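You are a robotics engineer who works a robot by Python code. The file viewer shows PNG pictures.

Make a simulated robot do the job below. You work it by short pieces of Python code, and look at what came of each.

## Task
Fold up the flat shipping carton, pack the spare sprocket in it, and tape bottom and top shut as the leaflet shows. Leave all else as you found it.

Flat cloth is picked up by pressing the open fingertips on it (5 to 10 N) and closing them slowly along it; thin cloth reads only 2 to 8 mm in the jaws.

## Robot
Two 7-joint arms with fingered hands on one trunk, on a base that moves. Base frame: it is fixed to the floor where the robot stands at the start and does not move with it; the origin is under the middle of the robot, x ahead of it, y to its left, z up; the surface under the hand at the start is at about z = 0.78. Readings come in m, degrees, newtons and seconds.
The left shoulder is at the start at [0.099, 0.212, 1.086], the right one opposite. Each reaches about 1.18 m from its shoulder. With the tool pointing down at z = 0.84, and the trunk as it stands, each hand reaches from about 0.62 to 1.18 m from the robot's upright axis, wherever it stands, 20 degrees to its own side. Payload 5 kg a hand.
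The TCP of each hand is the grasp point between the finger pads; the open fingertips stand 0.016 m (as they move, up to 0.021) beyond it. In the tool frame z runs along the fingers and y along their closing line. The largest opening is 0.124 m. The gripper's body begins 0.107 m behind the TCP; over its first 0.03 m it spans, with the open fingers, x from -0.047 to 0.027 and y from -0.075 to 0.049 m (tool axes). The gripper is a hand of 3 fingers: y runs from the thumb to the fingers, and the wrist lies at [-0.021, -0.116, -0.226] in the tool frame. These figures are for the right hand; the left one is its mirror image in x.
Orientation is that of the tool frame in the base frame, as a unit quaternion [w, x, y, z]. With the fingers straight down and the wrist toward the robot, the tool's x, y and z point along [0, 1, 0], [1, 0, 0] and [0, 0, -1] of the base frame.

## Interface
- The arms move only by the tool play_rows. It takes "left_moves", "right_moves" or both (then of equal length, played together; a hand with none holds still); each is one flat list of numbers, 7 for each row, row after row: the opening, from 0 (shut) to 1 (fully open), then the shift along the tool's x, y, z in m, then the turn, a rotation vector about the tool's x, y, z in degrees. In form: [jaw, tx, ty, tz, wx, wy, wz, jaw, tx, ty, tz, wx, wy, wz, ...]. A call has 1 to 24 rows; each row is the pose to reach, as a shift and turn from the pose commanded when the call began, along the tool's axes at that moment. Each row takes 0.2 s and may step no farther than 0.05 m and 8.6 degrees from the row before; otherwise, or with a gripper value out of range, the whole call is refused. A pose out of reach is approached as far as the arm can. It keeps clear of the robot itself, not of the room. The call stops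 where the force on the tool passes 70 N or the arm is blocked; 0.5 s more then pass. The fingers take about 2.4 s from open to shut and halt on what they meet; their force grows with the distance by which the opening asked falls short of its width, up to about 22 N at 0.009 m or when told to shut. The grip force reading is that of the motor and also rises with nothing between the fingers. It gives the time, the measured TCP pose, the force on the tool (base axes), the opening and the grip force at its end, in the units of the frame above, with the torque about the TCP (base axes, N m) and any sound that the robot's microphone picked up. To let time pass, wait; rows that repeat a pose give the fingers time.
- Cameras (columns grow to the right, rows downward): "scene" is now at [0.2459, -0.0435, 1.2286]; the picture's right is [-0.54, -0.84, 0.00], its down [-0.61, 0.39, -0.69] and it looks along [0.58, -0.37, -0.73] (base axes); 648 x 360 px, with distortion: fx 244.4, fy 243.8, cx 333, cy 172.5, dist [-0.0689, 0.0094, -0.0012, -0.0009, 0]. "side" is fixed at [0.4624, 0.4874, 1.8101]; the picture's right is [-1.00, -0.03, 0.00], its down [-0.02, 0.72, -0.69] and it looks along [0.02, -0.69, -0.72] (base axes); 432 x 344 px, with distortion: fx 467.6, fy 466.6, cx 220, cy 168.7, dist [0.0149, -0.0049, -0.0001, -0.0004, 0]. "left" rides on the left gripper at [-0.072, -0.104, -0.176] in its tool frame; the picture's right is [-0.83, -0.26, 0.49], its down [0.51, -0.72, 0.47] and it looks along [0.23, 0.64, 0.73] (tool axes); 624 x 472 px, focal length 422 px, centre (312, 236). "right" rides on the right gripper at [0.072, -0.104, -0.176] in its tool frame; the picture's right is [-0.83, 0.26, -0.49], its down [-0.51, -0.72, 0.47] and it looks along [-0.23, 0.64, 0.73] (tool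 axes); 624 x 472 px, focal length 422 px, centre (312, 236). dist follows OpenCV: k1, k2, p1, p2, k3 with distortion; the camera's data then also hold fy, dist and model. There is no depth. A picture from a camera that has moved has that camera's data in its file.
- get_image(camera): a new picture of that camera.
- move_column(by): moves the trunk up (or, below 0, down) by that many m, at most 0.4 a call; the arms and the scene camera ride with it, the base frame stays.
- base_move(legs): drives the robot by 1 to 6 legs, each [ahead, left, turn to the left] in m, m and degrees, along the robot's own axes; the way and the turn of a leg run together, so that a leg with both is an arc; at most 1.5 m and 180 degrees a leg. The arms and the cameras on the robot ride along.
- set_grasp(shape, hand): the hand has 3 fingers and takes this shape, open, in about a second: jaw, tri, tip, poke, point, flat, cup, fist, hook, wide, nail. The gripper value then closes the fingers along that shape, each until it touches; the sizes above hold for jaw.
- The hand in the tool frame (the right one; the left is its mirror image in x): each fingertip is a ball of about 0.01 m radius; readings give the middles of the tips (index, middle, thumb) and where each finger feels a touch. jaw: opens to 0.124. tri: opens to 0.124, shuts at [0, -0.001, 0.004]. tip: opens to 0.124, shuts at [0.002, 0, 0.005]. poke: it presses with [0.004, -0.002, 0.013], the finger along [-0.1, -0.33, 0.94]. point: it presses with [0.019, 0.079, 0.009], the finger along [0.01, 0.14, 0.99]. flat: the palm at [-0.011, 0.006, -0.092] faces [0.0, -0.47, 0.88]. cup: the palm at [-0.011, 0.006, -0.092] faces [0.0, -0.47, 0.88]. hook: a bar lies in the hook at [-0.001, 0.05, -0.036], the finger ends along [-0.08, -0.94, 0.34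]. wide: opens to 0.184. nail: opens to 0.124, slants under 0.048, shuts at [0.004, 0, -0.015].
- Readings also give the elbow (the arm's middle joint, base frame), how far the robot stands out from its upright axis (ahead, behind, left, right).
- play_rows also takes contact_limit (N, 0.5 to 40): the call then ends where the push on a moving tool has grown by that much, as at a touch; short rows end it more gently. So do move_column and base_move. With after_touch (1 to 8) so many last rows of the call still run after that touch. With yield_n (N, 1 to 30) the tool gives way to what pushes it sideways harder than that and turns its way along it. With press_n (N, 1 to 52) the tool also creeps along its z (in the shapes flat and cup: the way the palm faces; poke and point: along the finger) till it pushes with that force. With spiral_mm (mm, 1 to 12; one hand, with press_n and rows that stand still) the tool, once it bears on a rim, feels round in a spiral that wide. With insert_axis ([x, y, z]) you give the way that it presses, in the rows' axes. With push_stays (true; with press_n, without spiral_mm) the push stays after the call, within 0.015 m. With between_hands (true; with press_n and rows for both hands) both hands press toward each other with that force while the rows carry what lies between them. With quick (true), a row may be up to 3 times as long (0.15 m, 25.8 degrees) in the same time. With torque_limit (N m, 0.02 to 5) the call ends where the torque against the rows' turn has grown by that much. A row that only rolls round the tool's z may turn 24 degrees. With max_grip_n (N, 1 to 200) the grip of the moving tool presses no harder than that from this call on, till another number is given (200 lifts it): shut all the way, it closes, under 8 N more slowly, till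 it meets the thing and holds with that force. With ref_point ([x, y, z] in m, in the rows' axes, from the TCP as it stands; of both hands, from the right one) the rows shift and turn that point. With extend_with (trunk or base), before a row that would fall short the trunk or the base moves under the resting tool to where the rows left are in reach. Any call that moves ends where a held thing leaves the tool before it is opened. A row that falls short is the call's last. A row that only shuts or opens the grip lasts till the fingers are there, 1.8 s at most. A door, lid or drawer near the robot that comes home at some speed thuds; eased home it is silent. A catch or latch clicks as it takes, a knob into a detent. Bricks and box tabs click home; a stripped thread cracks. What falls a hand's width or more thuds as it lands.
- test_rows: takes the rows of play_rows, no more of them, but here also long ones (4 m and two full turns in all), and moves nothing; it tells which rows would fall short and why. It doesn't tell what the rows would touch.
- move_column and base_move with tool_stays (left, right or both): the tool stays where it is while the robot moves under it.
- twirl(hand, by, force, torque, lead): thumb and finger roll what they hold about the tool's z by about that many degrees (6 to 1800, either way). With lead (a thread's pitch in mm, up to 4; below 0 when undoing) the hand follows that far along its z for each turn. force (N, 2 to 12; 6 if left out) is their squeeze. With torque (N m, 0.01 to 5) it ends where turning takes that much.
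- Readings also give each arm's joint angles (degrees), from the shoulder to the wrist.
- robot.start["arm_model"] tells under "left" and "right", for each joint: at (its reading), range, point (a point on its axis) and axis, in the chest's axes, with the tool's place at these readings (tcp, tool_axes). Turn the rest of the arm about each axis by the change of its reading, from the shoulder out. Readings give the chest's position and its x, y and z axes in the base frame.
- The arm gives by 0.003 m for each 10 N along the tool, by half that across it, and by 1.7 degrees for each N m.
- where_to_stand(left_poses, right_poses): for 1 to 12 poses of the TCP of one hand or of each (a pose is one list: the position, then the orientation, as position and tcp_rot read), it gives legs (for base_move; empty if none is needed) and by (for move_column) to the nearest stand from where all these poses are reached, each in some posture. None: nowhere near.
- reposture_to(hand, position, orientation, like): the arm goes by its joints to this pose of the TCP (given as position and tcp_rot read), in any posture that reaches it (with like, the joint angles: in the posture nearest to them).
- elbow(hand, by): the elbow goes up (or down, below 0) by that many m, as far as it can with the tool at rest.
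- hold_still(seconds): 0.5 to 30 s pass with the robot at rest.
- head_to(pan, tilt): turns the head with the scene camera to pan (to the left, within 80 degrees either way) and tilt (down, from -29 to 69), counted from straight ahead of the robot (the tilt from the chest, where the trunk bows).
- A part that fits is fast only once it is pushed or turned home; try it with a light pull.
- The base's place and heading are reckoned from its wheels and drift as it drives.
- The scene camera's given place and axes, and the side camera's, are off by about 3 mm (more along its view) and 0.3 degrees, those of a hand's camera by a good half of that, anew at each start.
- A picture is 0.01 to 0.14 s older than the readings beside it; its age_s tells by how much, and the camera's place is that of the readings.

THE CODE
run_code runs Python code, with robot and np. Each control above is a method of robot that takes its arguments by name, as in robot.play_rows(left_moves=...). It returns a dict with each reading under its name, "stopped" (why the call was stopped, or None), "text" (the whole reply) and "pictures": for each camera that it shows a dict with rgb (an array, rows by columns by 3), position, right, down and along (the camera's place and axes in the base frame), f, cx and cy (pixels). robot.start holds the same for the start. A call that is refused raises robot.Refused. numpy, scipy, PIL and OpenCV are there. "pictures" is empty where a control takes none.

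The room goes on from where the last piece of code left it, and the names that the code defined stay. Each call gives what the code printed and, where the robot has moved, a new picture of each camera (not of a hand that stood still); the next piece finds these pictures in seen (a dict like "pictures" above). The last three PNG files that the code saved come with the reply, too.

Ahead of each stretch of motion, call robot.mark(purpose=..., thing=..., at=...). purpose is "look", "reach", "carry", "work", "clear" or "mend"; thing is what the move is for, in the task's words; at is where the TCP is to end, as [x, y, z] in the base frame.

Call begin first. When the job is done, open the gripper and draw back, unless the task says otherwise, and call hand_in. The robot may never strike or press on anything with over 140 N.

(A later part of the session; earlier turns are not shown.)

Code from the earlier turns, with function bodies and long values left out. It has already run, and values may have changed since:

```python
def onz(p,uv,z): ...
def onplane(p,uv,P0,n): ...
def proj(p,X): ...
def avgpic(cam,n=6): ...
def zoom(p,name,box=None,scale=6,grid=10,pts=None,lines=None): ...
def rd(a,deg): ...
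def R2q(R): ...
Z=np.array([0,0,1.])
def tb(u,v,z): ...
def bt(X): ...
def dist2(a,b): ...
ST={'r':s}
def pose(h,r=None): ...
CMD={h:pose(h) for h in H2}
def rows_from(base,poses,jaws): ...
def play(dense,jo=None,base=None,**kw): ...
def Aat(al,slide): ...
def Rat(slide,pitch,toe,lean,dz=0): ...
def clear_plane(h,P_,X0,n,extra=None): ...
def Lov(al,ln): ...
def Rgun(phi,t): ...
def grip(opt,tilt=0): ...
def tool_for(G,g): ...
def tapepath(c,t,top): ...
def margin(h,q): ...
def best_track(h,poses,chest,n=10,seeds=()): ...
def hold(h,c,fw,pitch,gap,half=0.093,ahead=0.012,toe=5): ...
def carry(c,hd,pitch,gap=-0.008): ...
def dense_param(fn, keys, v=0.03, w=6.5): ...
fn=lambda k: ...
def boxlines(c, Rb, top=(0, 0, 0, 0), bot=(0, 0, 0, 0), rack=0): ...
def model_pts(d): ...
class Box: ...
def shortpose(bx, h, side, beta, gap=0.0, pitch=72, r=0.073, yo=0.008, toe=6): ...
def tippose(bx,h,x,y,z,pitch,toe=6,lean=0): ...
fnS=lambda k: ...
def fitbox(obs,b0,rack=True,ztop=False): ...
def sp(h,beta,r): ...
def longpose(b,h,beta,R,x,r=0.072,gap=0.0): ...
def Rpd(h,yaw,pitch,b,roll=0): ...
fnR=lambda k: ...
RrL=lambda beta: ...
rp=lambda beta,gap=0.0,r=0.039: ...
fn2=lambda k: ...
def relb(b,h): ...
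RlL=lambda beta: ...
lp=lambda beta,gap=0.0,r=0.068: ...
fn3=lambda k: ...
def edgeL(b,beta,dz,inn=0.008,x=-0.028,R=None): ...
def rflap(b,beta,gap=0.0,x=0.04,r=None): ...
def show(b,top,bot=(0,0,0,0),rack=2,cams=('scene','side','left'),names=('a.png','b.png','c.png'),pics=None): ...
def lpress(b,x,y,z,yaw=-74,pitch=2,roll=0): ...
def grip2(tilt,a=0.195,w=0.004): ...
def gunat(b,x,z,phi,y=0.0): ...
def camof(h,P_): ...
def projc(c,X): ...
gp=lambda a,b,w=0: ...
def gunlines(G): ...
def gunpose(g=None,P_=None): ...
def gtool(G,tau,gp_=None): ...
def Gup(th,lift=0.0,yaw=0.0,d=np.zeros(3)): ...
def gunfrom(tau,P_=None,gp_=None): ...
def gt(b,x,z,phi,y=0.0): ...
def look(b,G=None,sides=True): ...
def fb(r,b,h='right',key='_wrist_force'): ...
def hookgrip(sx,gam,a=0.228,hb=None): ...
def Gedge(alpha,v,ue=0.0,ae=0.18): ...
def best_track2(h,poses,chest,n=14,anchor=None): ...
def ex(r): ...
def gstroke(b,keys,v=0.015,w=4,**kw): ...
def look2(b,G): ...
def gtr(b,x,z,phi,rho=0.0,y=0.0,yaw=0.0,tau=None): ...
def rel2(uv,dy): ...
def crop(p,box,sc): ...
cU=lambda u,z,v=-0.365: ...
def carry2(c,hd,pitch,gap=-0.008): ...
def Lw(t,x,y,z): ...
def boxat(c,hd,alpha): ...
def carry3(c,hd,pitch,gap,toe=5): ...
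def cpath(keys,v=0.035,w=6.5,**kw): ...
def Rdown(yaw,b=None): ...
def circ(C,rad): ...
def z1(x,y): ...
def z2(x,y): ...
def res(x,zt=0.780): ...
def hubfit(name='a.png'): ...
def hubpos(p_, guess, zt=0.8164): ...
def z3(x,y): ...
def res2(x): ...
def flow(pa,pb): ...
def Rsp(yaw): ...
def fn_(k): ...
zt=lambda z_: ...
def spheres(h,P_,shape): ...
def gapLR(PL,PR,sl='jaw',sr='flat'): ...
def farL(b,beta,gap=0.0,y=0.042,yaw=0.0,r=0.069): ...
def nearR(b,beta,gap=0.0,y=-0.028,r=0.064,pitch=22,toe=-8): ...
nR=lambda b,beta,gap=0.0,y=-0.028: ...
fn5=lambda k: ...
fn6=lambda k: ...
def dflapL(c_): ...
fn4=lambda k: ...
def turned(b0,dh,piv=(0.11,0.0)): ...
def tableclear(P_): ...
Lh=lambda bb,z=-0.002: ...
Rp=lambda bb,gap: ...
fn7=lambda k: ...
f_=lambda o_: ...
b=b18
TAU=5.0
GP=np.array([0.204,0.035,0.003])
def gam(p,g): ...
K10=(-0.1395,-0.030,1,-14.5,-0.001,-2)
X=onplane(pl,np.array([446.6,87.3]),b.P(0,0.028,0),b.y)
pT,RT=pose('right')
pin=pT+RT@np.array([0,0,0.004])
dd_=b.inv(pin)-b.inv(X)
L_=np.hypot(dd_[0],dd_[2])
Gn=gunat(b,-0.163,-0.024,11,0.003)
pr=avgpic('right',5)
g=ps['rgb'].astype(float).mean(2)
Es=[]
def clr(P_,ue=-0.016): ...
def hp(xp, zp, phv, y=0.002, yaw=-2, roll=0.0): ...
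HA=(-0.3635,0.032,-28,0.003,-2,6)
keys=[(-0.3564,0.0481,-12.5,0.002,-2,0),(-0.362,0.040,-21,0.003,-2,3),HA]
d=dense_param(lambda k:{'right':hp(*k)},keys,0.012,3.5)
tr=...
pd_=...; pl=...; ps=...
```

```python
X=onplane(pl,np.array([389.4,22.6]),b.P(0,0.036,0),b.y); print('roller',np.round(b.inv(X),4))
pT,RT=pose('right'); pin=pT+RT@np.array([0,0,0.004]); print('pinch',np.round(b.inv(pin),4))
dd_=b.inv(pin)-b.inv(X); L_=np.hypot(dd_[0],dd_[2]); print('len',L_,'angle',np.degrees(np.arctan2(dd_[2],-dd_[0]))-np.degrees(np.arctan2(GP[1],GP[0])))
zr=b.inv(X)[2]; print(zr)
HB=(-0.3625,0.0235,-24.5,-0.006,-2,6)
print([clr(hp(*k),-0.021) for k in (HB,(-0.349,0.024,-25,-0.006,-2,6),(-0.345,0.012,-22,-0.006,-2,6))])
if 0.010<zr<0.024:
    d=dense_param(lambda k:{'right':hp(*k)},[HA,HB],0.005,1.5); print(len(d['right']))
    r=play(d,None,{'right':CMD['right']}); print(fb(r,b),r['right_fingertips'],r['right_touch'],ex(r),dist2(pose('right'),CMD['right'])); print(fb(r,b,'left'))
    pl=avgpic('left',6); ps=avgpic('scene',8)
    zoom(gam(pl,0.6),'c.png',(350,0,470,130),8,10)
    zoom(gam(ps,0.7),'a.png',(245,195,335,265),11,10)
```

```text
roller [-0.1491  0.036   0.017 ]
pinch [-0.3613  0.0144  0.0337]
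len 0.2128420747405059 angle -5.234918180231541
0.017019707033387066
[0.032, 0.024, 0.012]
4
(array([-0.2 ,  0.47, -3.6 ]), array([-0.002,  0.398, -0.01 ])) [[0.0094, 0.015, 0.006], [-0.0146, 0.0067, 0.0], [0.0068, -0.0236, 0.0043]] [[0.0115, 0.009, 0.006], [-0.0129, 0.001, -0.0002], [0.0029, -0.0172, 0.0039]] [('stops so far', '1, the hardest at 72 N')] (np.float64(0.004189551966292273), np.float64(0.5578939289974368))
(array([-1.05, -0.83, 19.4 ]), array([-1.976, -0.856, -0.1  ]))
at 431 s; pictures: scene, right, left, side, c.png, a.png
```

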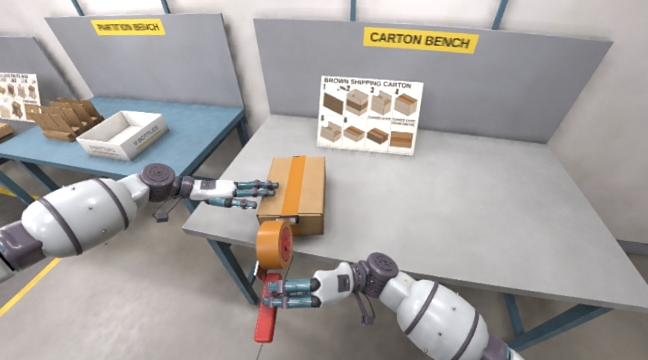

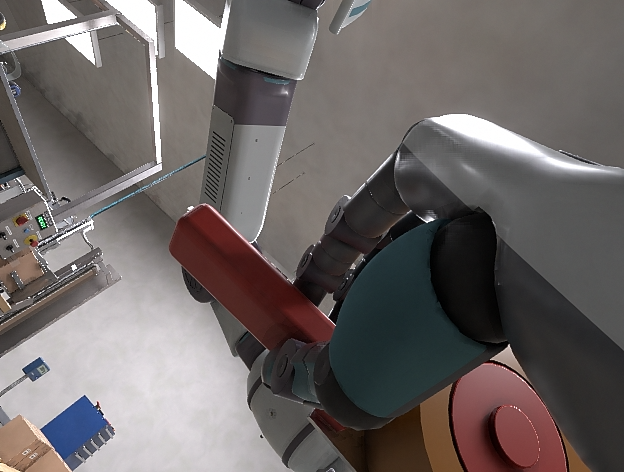

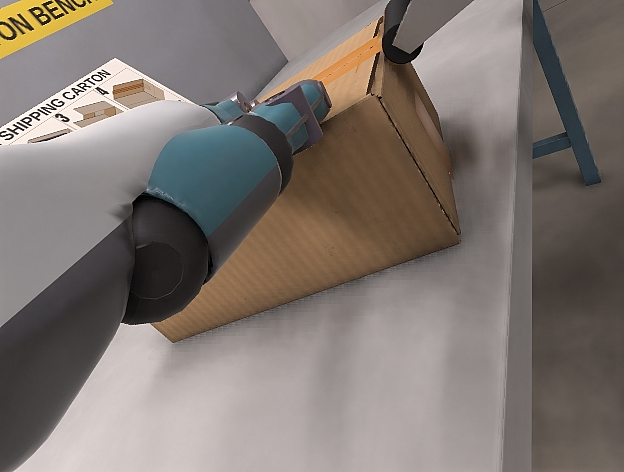

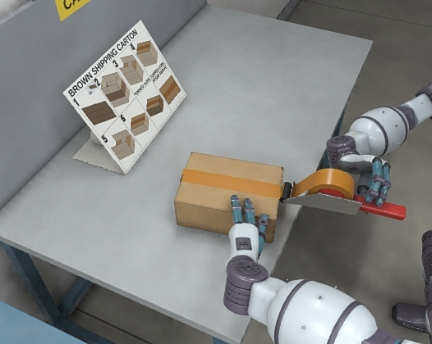

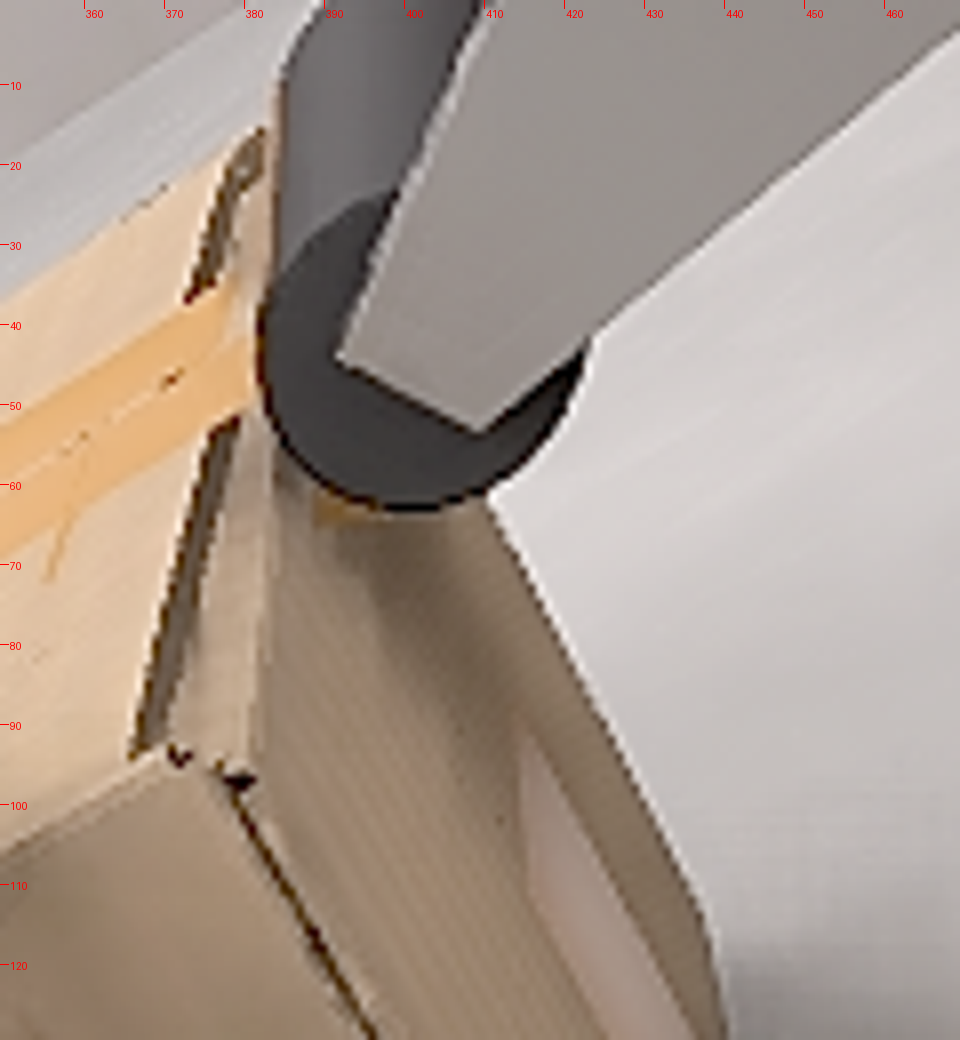

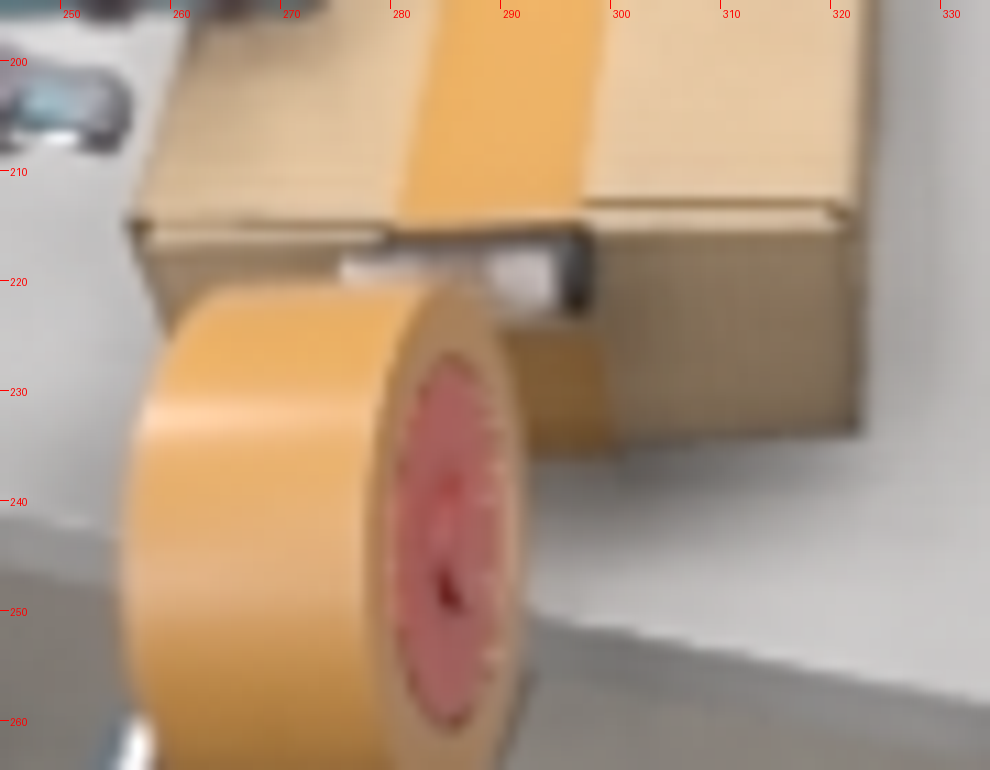

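```python
X=onplane(pl,np.array([402.3,43.2]),b.P(0,0.026,0),b.y); print('roller',np.round(b.inv(X),4))
HC=[-0.3545,0.0205,-23.5,-0.006,-2,6]
d={'right':[hp(-0.3615,0.0215,-23.8,-0.006,-2,6),hp(-0.359,0.0205,-23.5,-0.006,-2,6),hp(-0.3565,0.0205,-23.5,-0.006,-2,6),hp(*HC),hp(*HC),hp(*HC)]}
r=play(d,None,{'right':CMD['right']}); Fm=fb(r,b,key='_mean force')[0]; print(fb(r,b),Fm,r['right_fingertips'],ex(r))
for i in range(3):
    if Fm[0]<-4.7 or r['stopped']: break
    HC[0]+=float(np.clip((5.2+Fm[0])*0.0015,0.001,0.004))
    r=play({'right':[hp(*HC)]*3},None,{'right':CMD['right']}); Fm=fb(r,b,key='_mean force')[0]; print(HC[0],fb(r,b),Fm,r['right_fingertips'],ex(r))
print(fb(r,b,'left'))
pl=avgpic('left',6); ps=avgpic('scene',8)
zoom(gam(pl,0.6),'c.png',(350,0,470,130),8,10)
zoom(gam(ps,0.7),'a.png',(245,195,335,265),11,10)
```

```text
roller [-0.1486  0.026   0.0015]
(array([-11.8 ,  -0.24,  -3.9 ]), array([-0.042,  0.441,  0.   ])) [-12.02  -0.51  -2.88] [[0.0091, 0.0169, 0.006], [-0.014, 0.0085, 0.0004], [0.0053, -0.0223, 0.0041]] [('heard', 'rip'), ('stops so far', '1, the hardest at 72 N')]
(array([ 0.11, -1.51, 19.1 ]), array([-1.965, -0.813, -0.08 ]))
at 433 s; pictures: scene, right, side, c.png, a.png
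```

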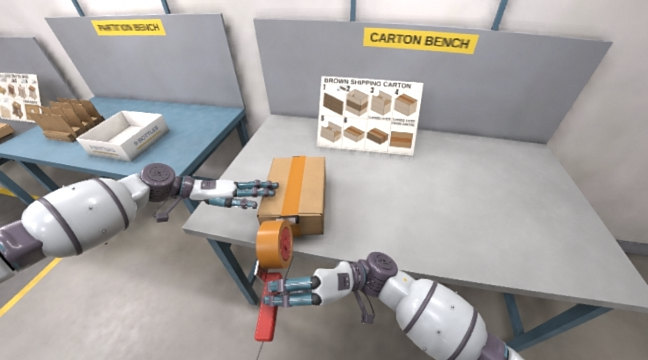

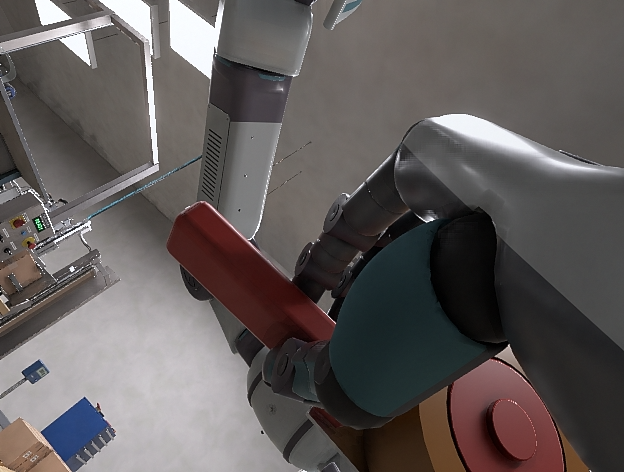

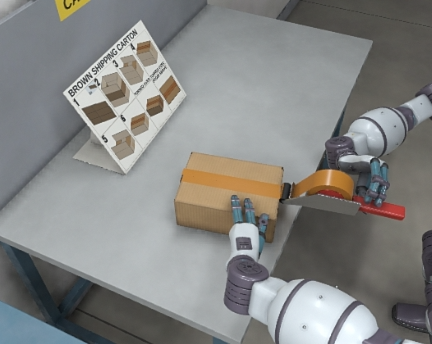

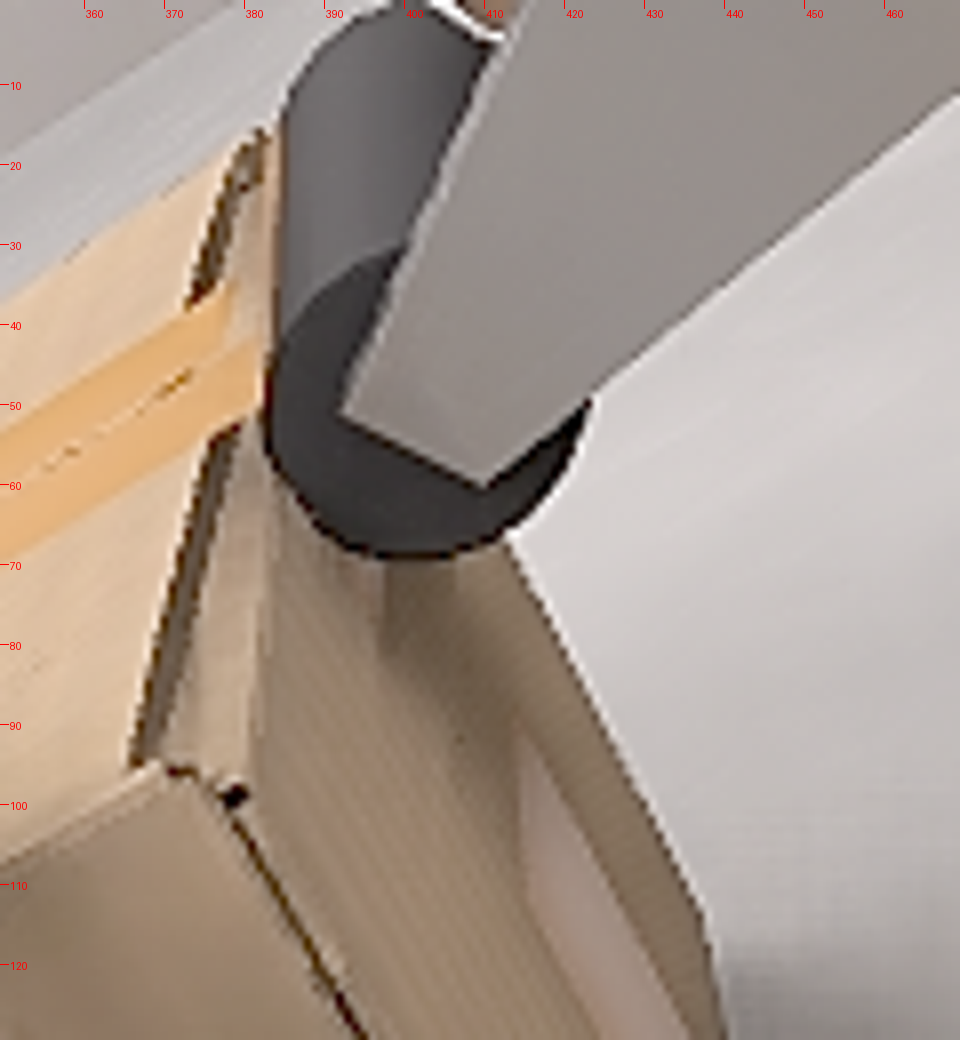

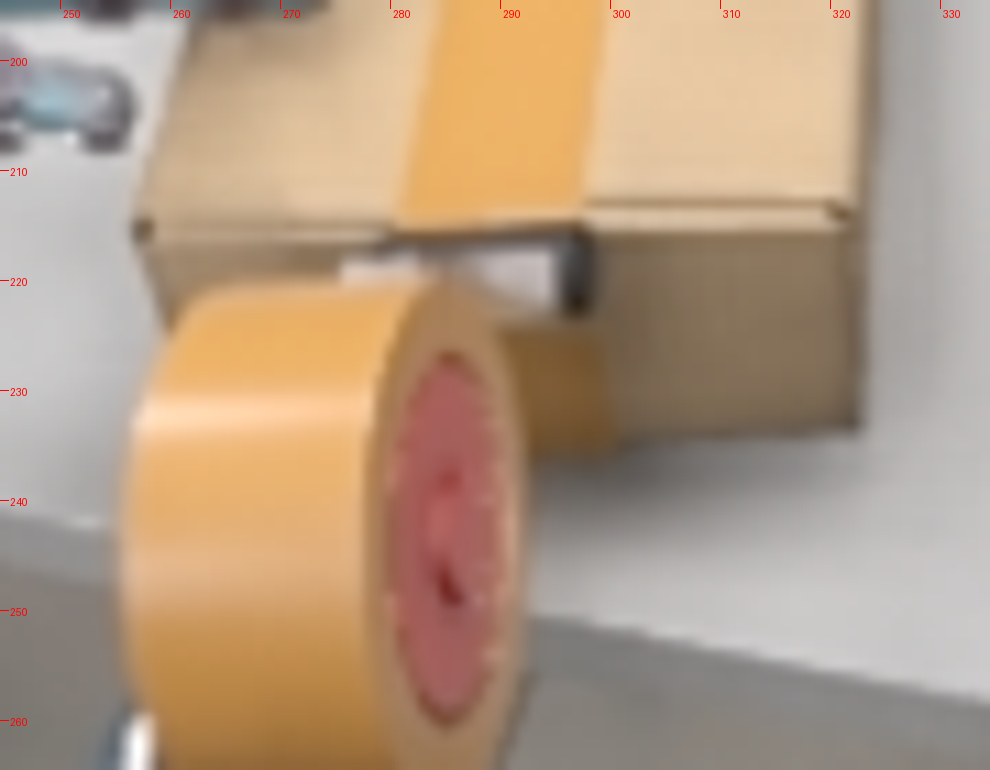

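```python
HD=[-0.354,0.010,-23.5,-0.006,-2,7]
print(clr(hp(*HD),-0.021),clr(hp(-0.352,0.002,-23,-0.006,-2,8),-0.021))
d=dense_param(lambda k:{'right':hp(*k)},[HC,HD],0.0035,1.5); d['right']+=[d['right'][-1]]*2
r=play(d,None,{'right':CMD['right']}); Fm=fb(r,b,key='_mean force')[0]; print(fb(r,b),Fm,r['right_fingertips'],ex(r))
print(fb(r,b,'left'))
pl=avgpic('left',6); ps=avgpic('scene',8)
zoom(gam(pl,0.6),'c.png',(350,0,470,130),8,10)
zoom(gam(ps,0.7),'a.png',(245,195,335,265),11,10)
```

```text
0.02 0.016
(array([-12.8 ,  -0.86,  -3.4 ]), array([ 0.005,  0.318, -0.03 ])) [-12.69  -0.66  -3.09] [[0.0091, 0.0169, 0.006], [-0.0141, 0.0098, 0.0004], [0.0046, -0.0234, 0.0042]] [('stops so far', '1, the hardest at 72 N')]
(array([ 0.9 , -1.85, 19.3 ]), array([-1.785, -0.744, -0.03 ]))
at 434 s; pictures: scene, right, left, side, c.png, a.png
```

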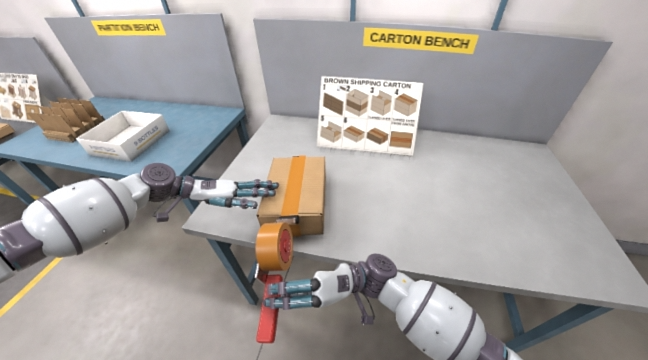

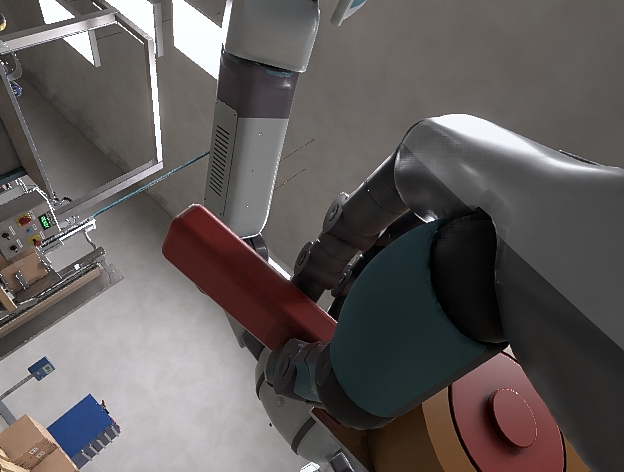

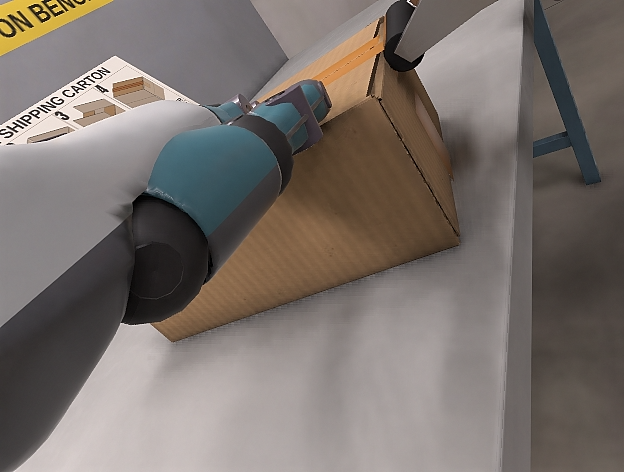

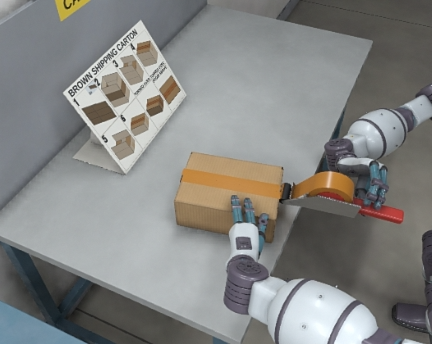

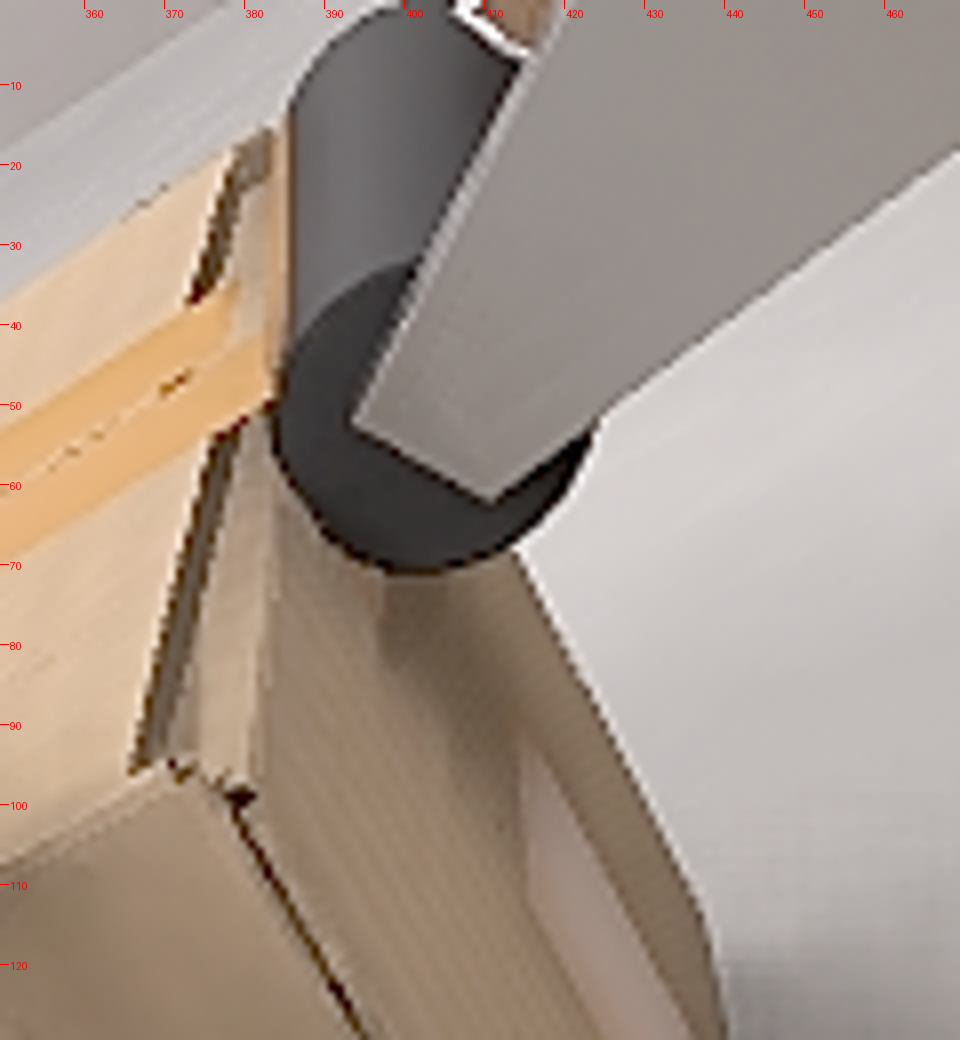

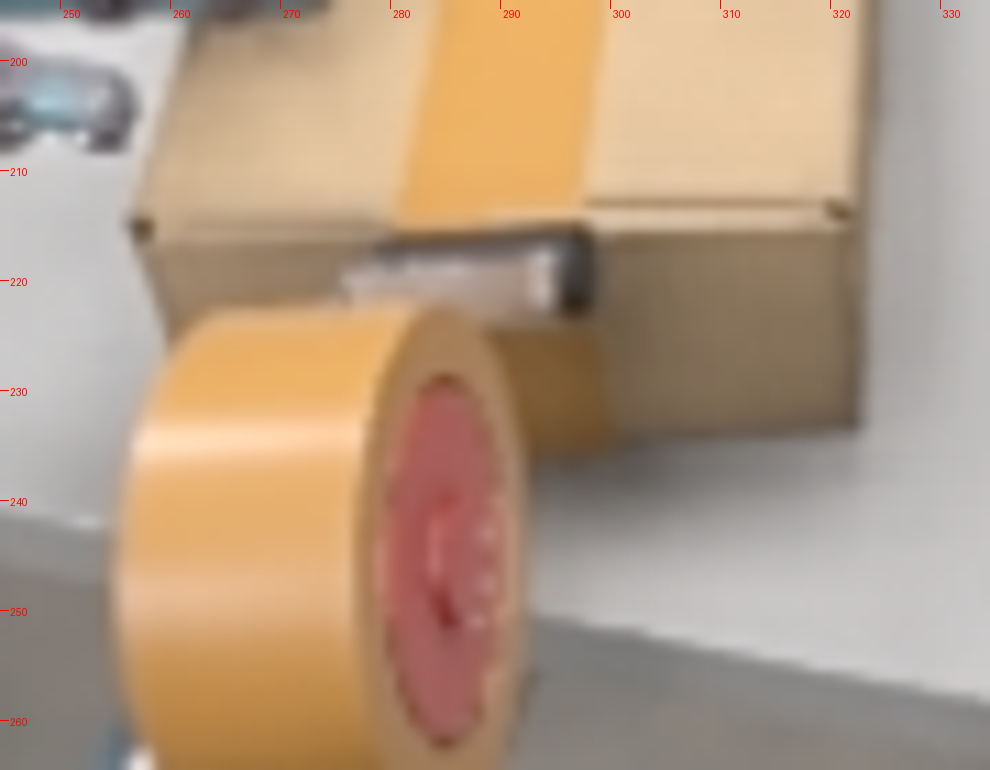

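```python
HE=[-0.3545,0.0105,-20.5,-0.006,-2,6.5]
d=dense_param(lambda k:{'right':hp(*k)},[HD,HE],0.0035,1.0); d['right']+=[d['right'][-1]]*2; print(len(d['right']))
r=play(d,None,{'right':CMD['right']}); Fm=fb(r,b,key='_mean force')[0]; print(fb(r,b),Fm,r['right_fingertips'],ex(r))
print(fb(r,b,'left'))
pl=avgpic('left',6); ps=avgpic('scene',8)
zoom(gam(pl,0.6),'c.png',(350,0,470,130),8,10)
zoom(gam(ps,0.7),'a.png',(245,195,335,265),11,10)
```

```text
7
(array([-8.54, -0.68, -2.6 ]), array([-0.067,  0.415,  0.02 ])) [-8.48 -0.88 -3.06] [[0.0091, 0.0169, 0.006], [-0.0141, 0.0098, 0.0004], [0.0039, -0.0231, 0.0037]] [('stops so far', '1, the hardest at 72 N')]
(array([ 2.  , -1.72, 19.9 ]), array([-1.959, -0.791,  0.   ]))
at 436 s; pictures: scene, right, left, side, c.png, a.png
```

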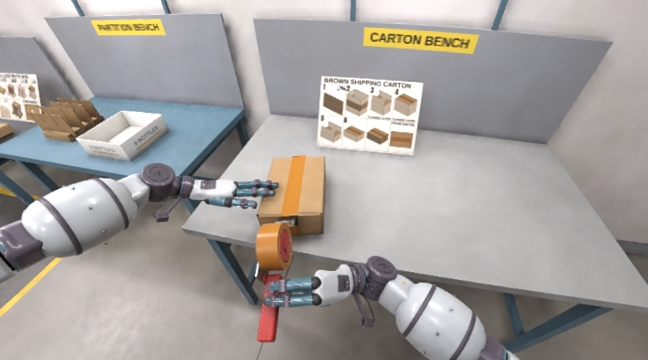

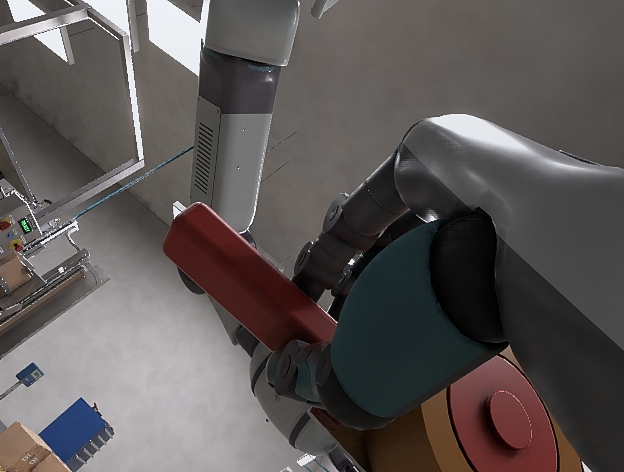

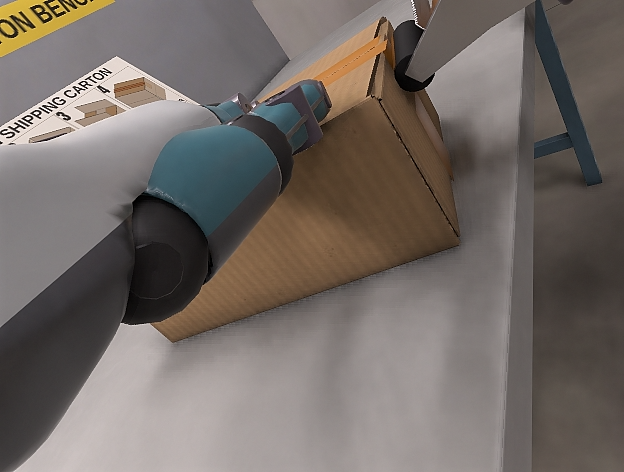

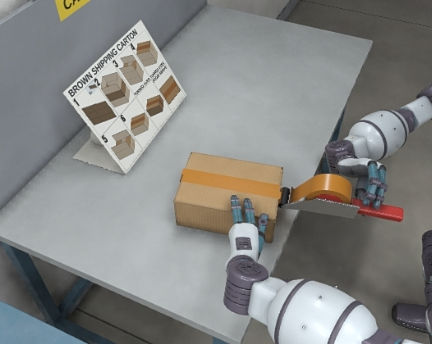

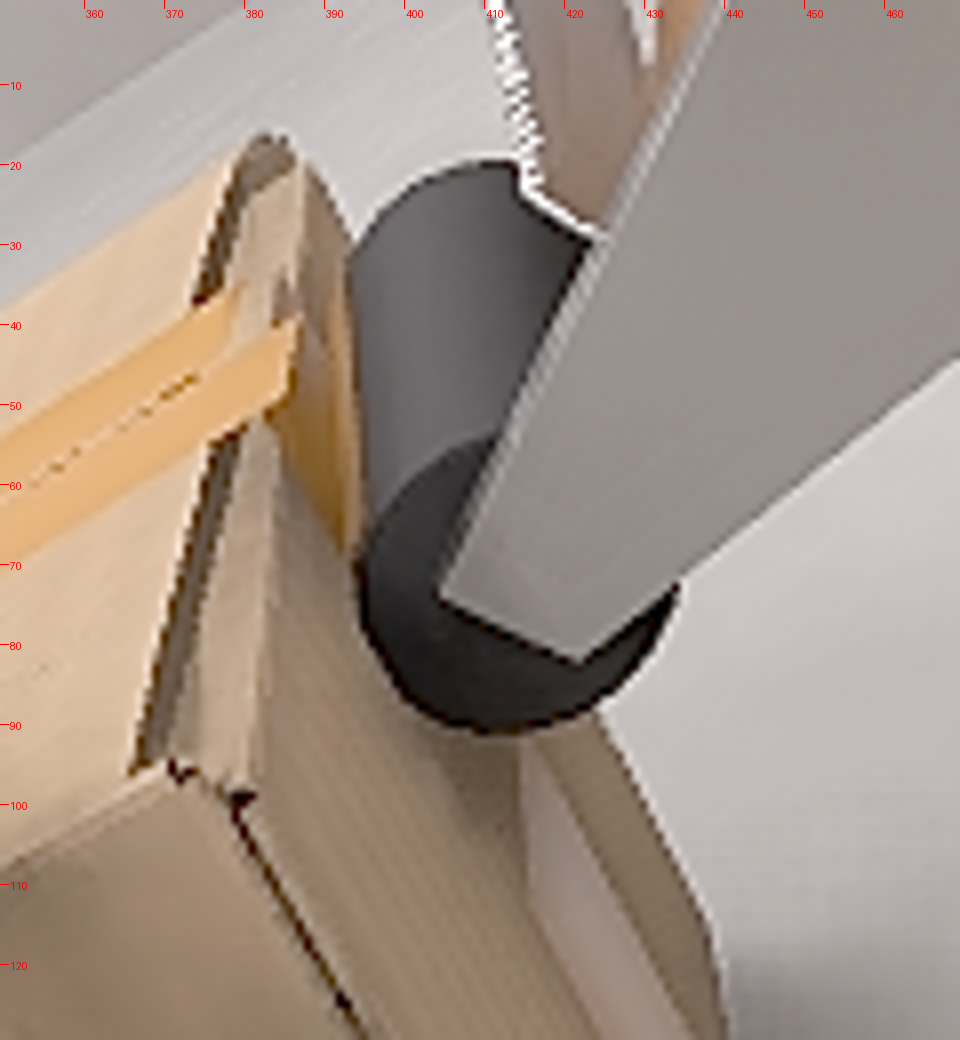

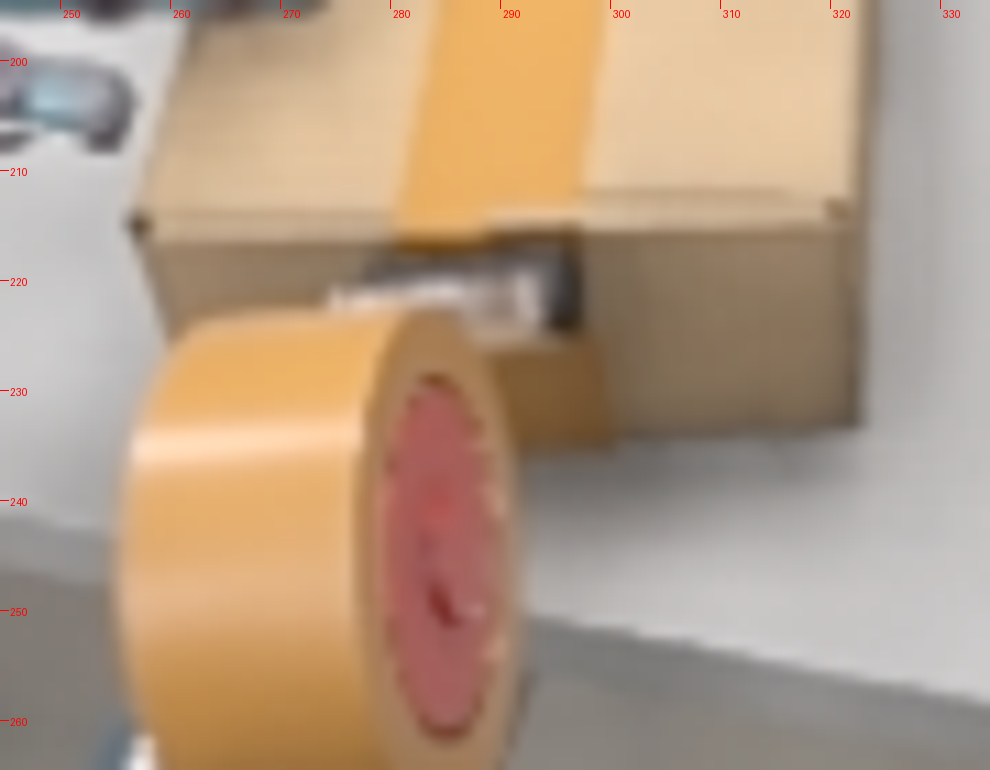

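```python
X=onplane(pl,np.array([413.7,71.3]),b.P(0,0.028,0),b.y); print('roller',np.round(b.inv(X),4))
HF=[-0.3522,0.007,-17.3,-0.006,-2,6]; print(clr(hp(*HF),-0.021))
d=dense_param(lambda k:{'right':hp(*k)},[HE,HF],0.0035,1.0); d['right']+=[d['right'][-1]]*2; print(len(d['right']))
r=play(d,None,{'right':CMD['right']}); Fm=fb(r,b,key='_mean force')[0]; print(fb(r,b),Fm,r['right_fingertips'],ex(r))
print(fb(r,b,'left'))
pl=avgpic('left',6); ps=avgpic('scene',8)
zoom(gam(pl,0.6),'c.png',(350,0,470,140),8,10)
zoom(gam(ps,0.7),'a.png',(245,195,335,265),11,10)
```

```text
roller [-0.1471  0.028  -0.015 ]
0.018
7
(array([-5.67, -0.27, -4.  ]), array([0.002, 0.522, 0.05 ])) [-6.04 -0.08 -3.75] [[0.0091, 0.0169, 0.006], [-0.0141, 0.0098, 0.0004], [0.0039, -0.0231, 0.0037]] [('heard', 'rip'), ('stops so far', '1, the hardest at 72 N')]
(array([-0.29, -0.06, 19.9 ]), array([-1.961, -0.832,  0.02 ]))
at 438 s; pictures: scene, right, side, c.png, a.png
```

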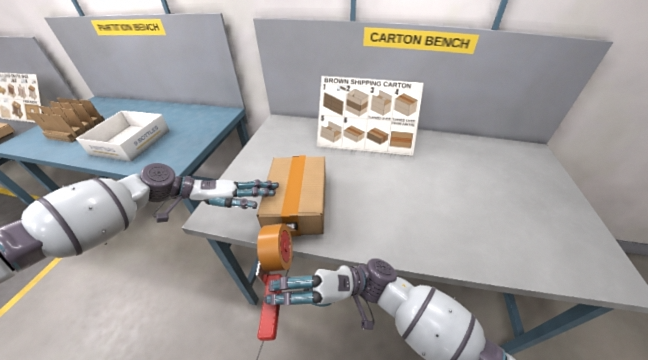

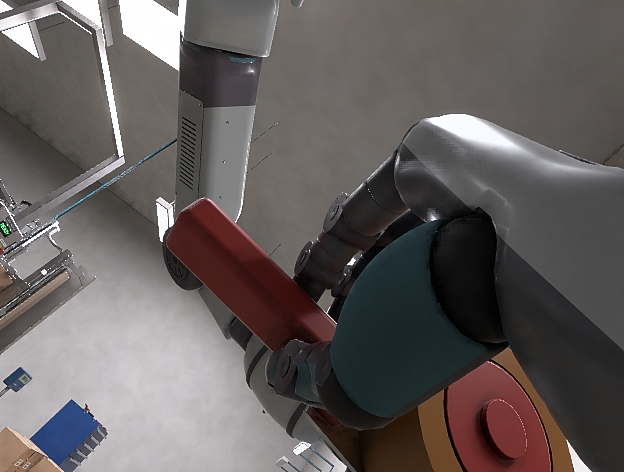

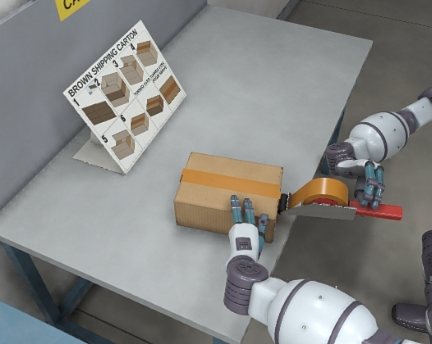

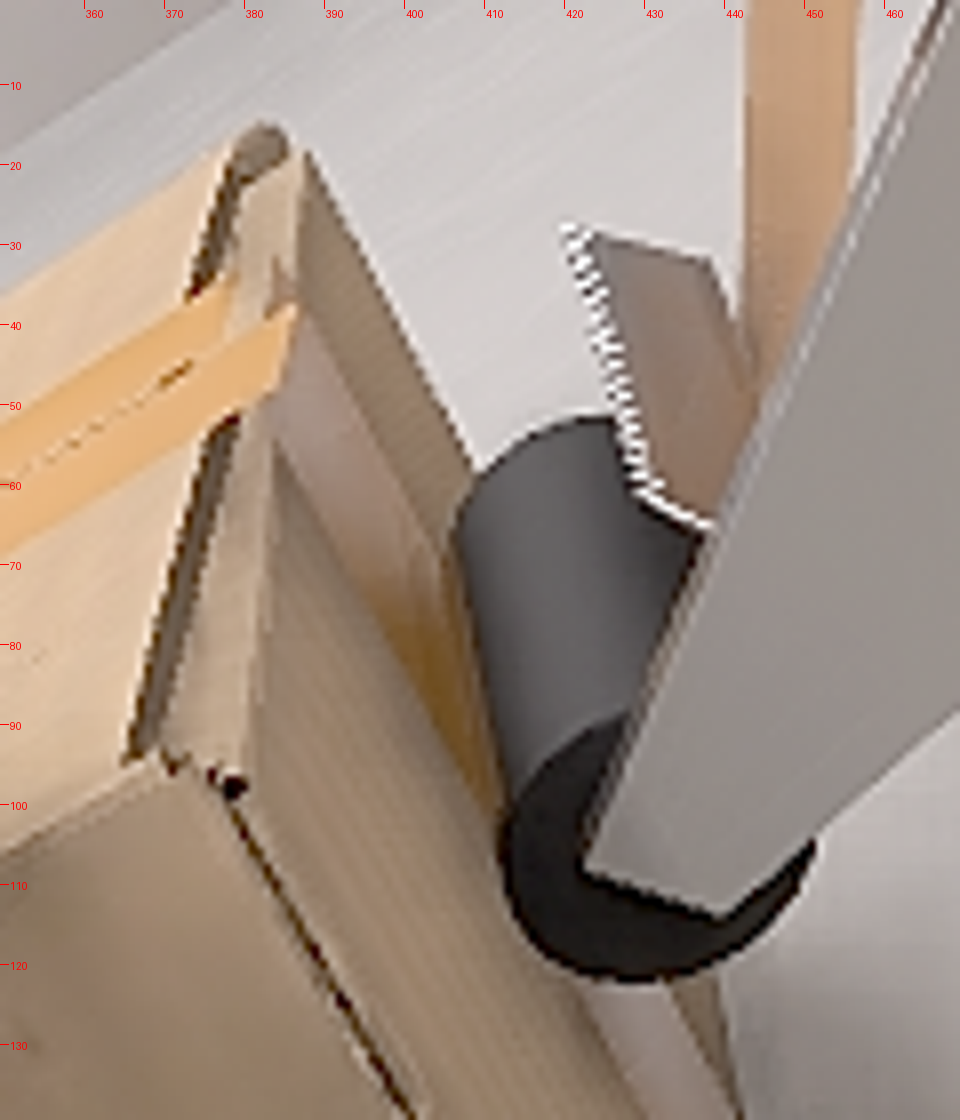

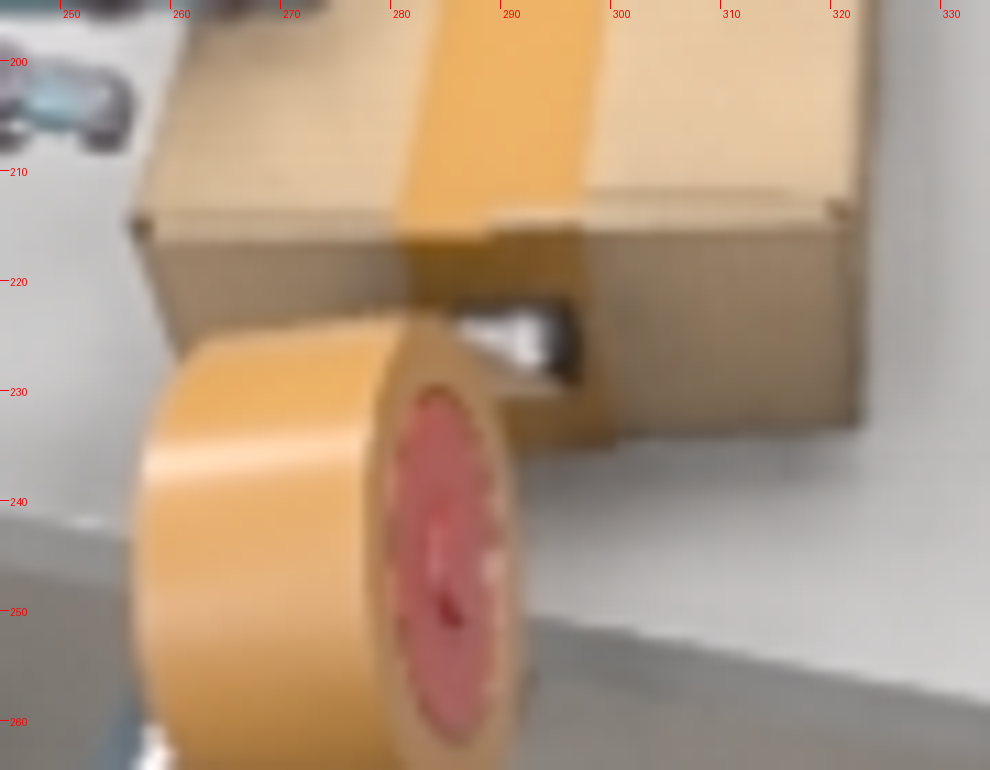

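```python
X=onplane(pl,np.array([430.8,103.3]),b.P(0,0.030,0),b.y); print('roller',np.round(b.inv(X),4))
HG=[-0.3513,0.006,-16.2,-0.006,-2,6]
HCUT=[-0.243,0.142,38.5,-0.003,-2,0]
d1=dense_param(lambda k:{'right':hp(*k)},[HF,HG],0.0035,0.8)
keys=[HG,[-0.3473,0.0315,-9,-0.005,-2,4],[-0.320,0.0836,9,-0.004,-2,2],[-0.2754,0.126,29,-0.003,-2,0],HCUT]
d2=dense_param(lambda k:{'right':hp(*k)},keys,0.026,5.0)
d={'right':d1['right']+d2['right']}; print(len(d1['right']),len(d['right']),min(clr(p,-0.021) for p in d['right']))
tr=robot.test_rows(right_moves=rows_from(CMD['right'],d['right'],[0]*len(d['right'])))['text']; print(tr[:60])
if tr.startswith('every row'):
    robot.mark(purpose='work',thing='cutting the tape',at=[float(x) for x in hp(*HCUT)[0]])
    r=play(d,None,{'right':CMD['right']}); print(fb(r,b),r['right_fingertips'],ex(r),r['right_joint angles'],dist2(pose('right'),CMD['right'])); print(fb(r,b,'left'))
    pl=avgpic('left',6); ps=avgpic('scene',8); pd_=avgpic('side',8)
    zoom(gam(pl,0.6),'c.png',(350,0,500,150),6.5,10)
    zoom(pd_,'b.png',(250,130,370,230),8,10,lines=gunlines(gunat(b,-0.147,-0.044,53,0)))
```

```text
roller [-0.1475  0.03   -0.0384]
3 16 0.017
every row is in reach
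right fingertips at the last pose, as 
(array([-1.17, -0.76, -4.2 ]), array([0.011, 0.483, 0.07 ])) [[0.0099, 0.0164, 0.0051], [-0.0141, 0.0098, 0.0004], [0.002, -0.0236, 0.0041]] [('heard', 'rip'), ('stops so far', '1, the hardest at 72 N')] [37.0, 29.4, -43.7, 116.3, -4.5, 22.9, 86.6] (np.float64(0.0036104206825637), np.float64(0.43491928202772734))
(array([ 0.18, -1.8 , 20.9 ]), array([-1.984, -0.817, -0.08 ]))
at 442 s; pictures: scene, right, side, c.png, b.png
```

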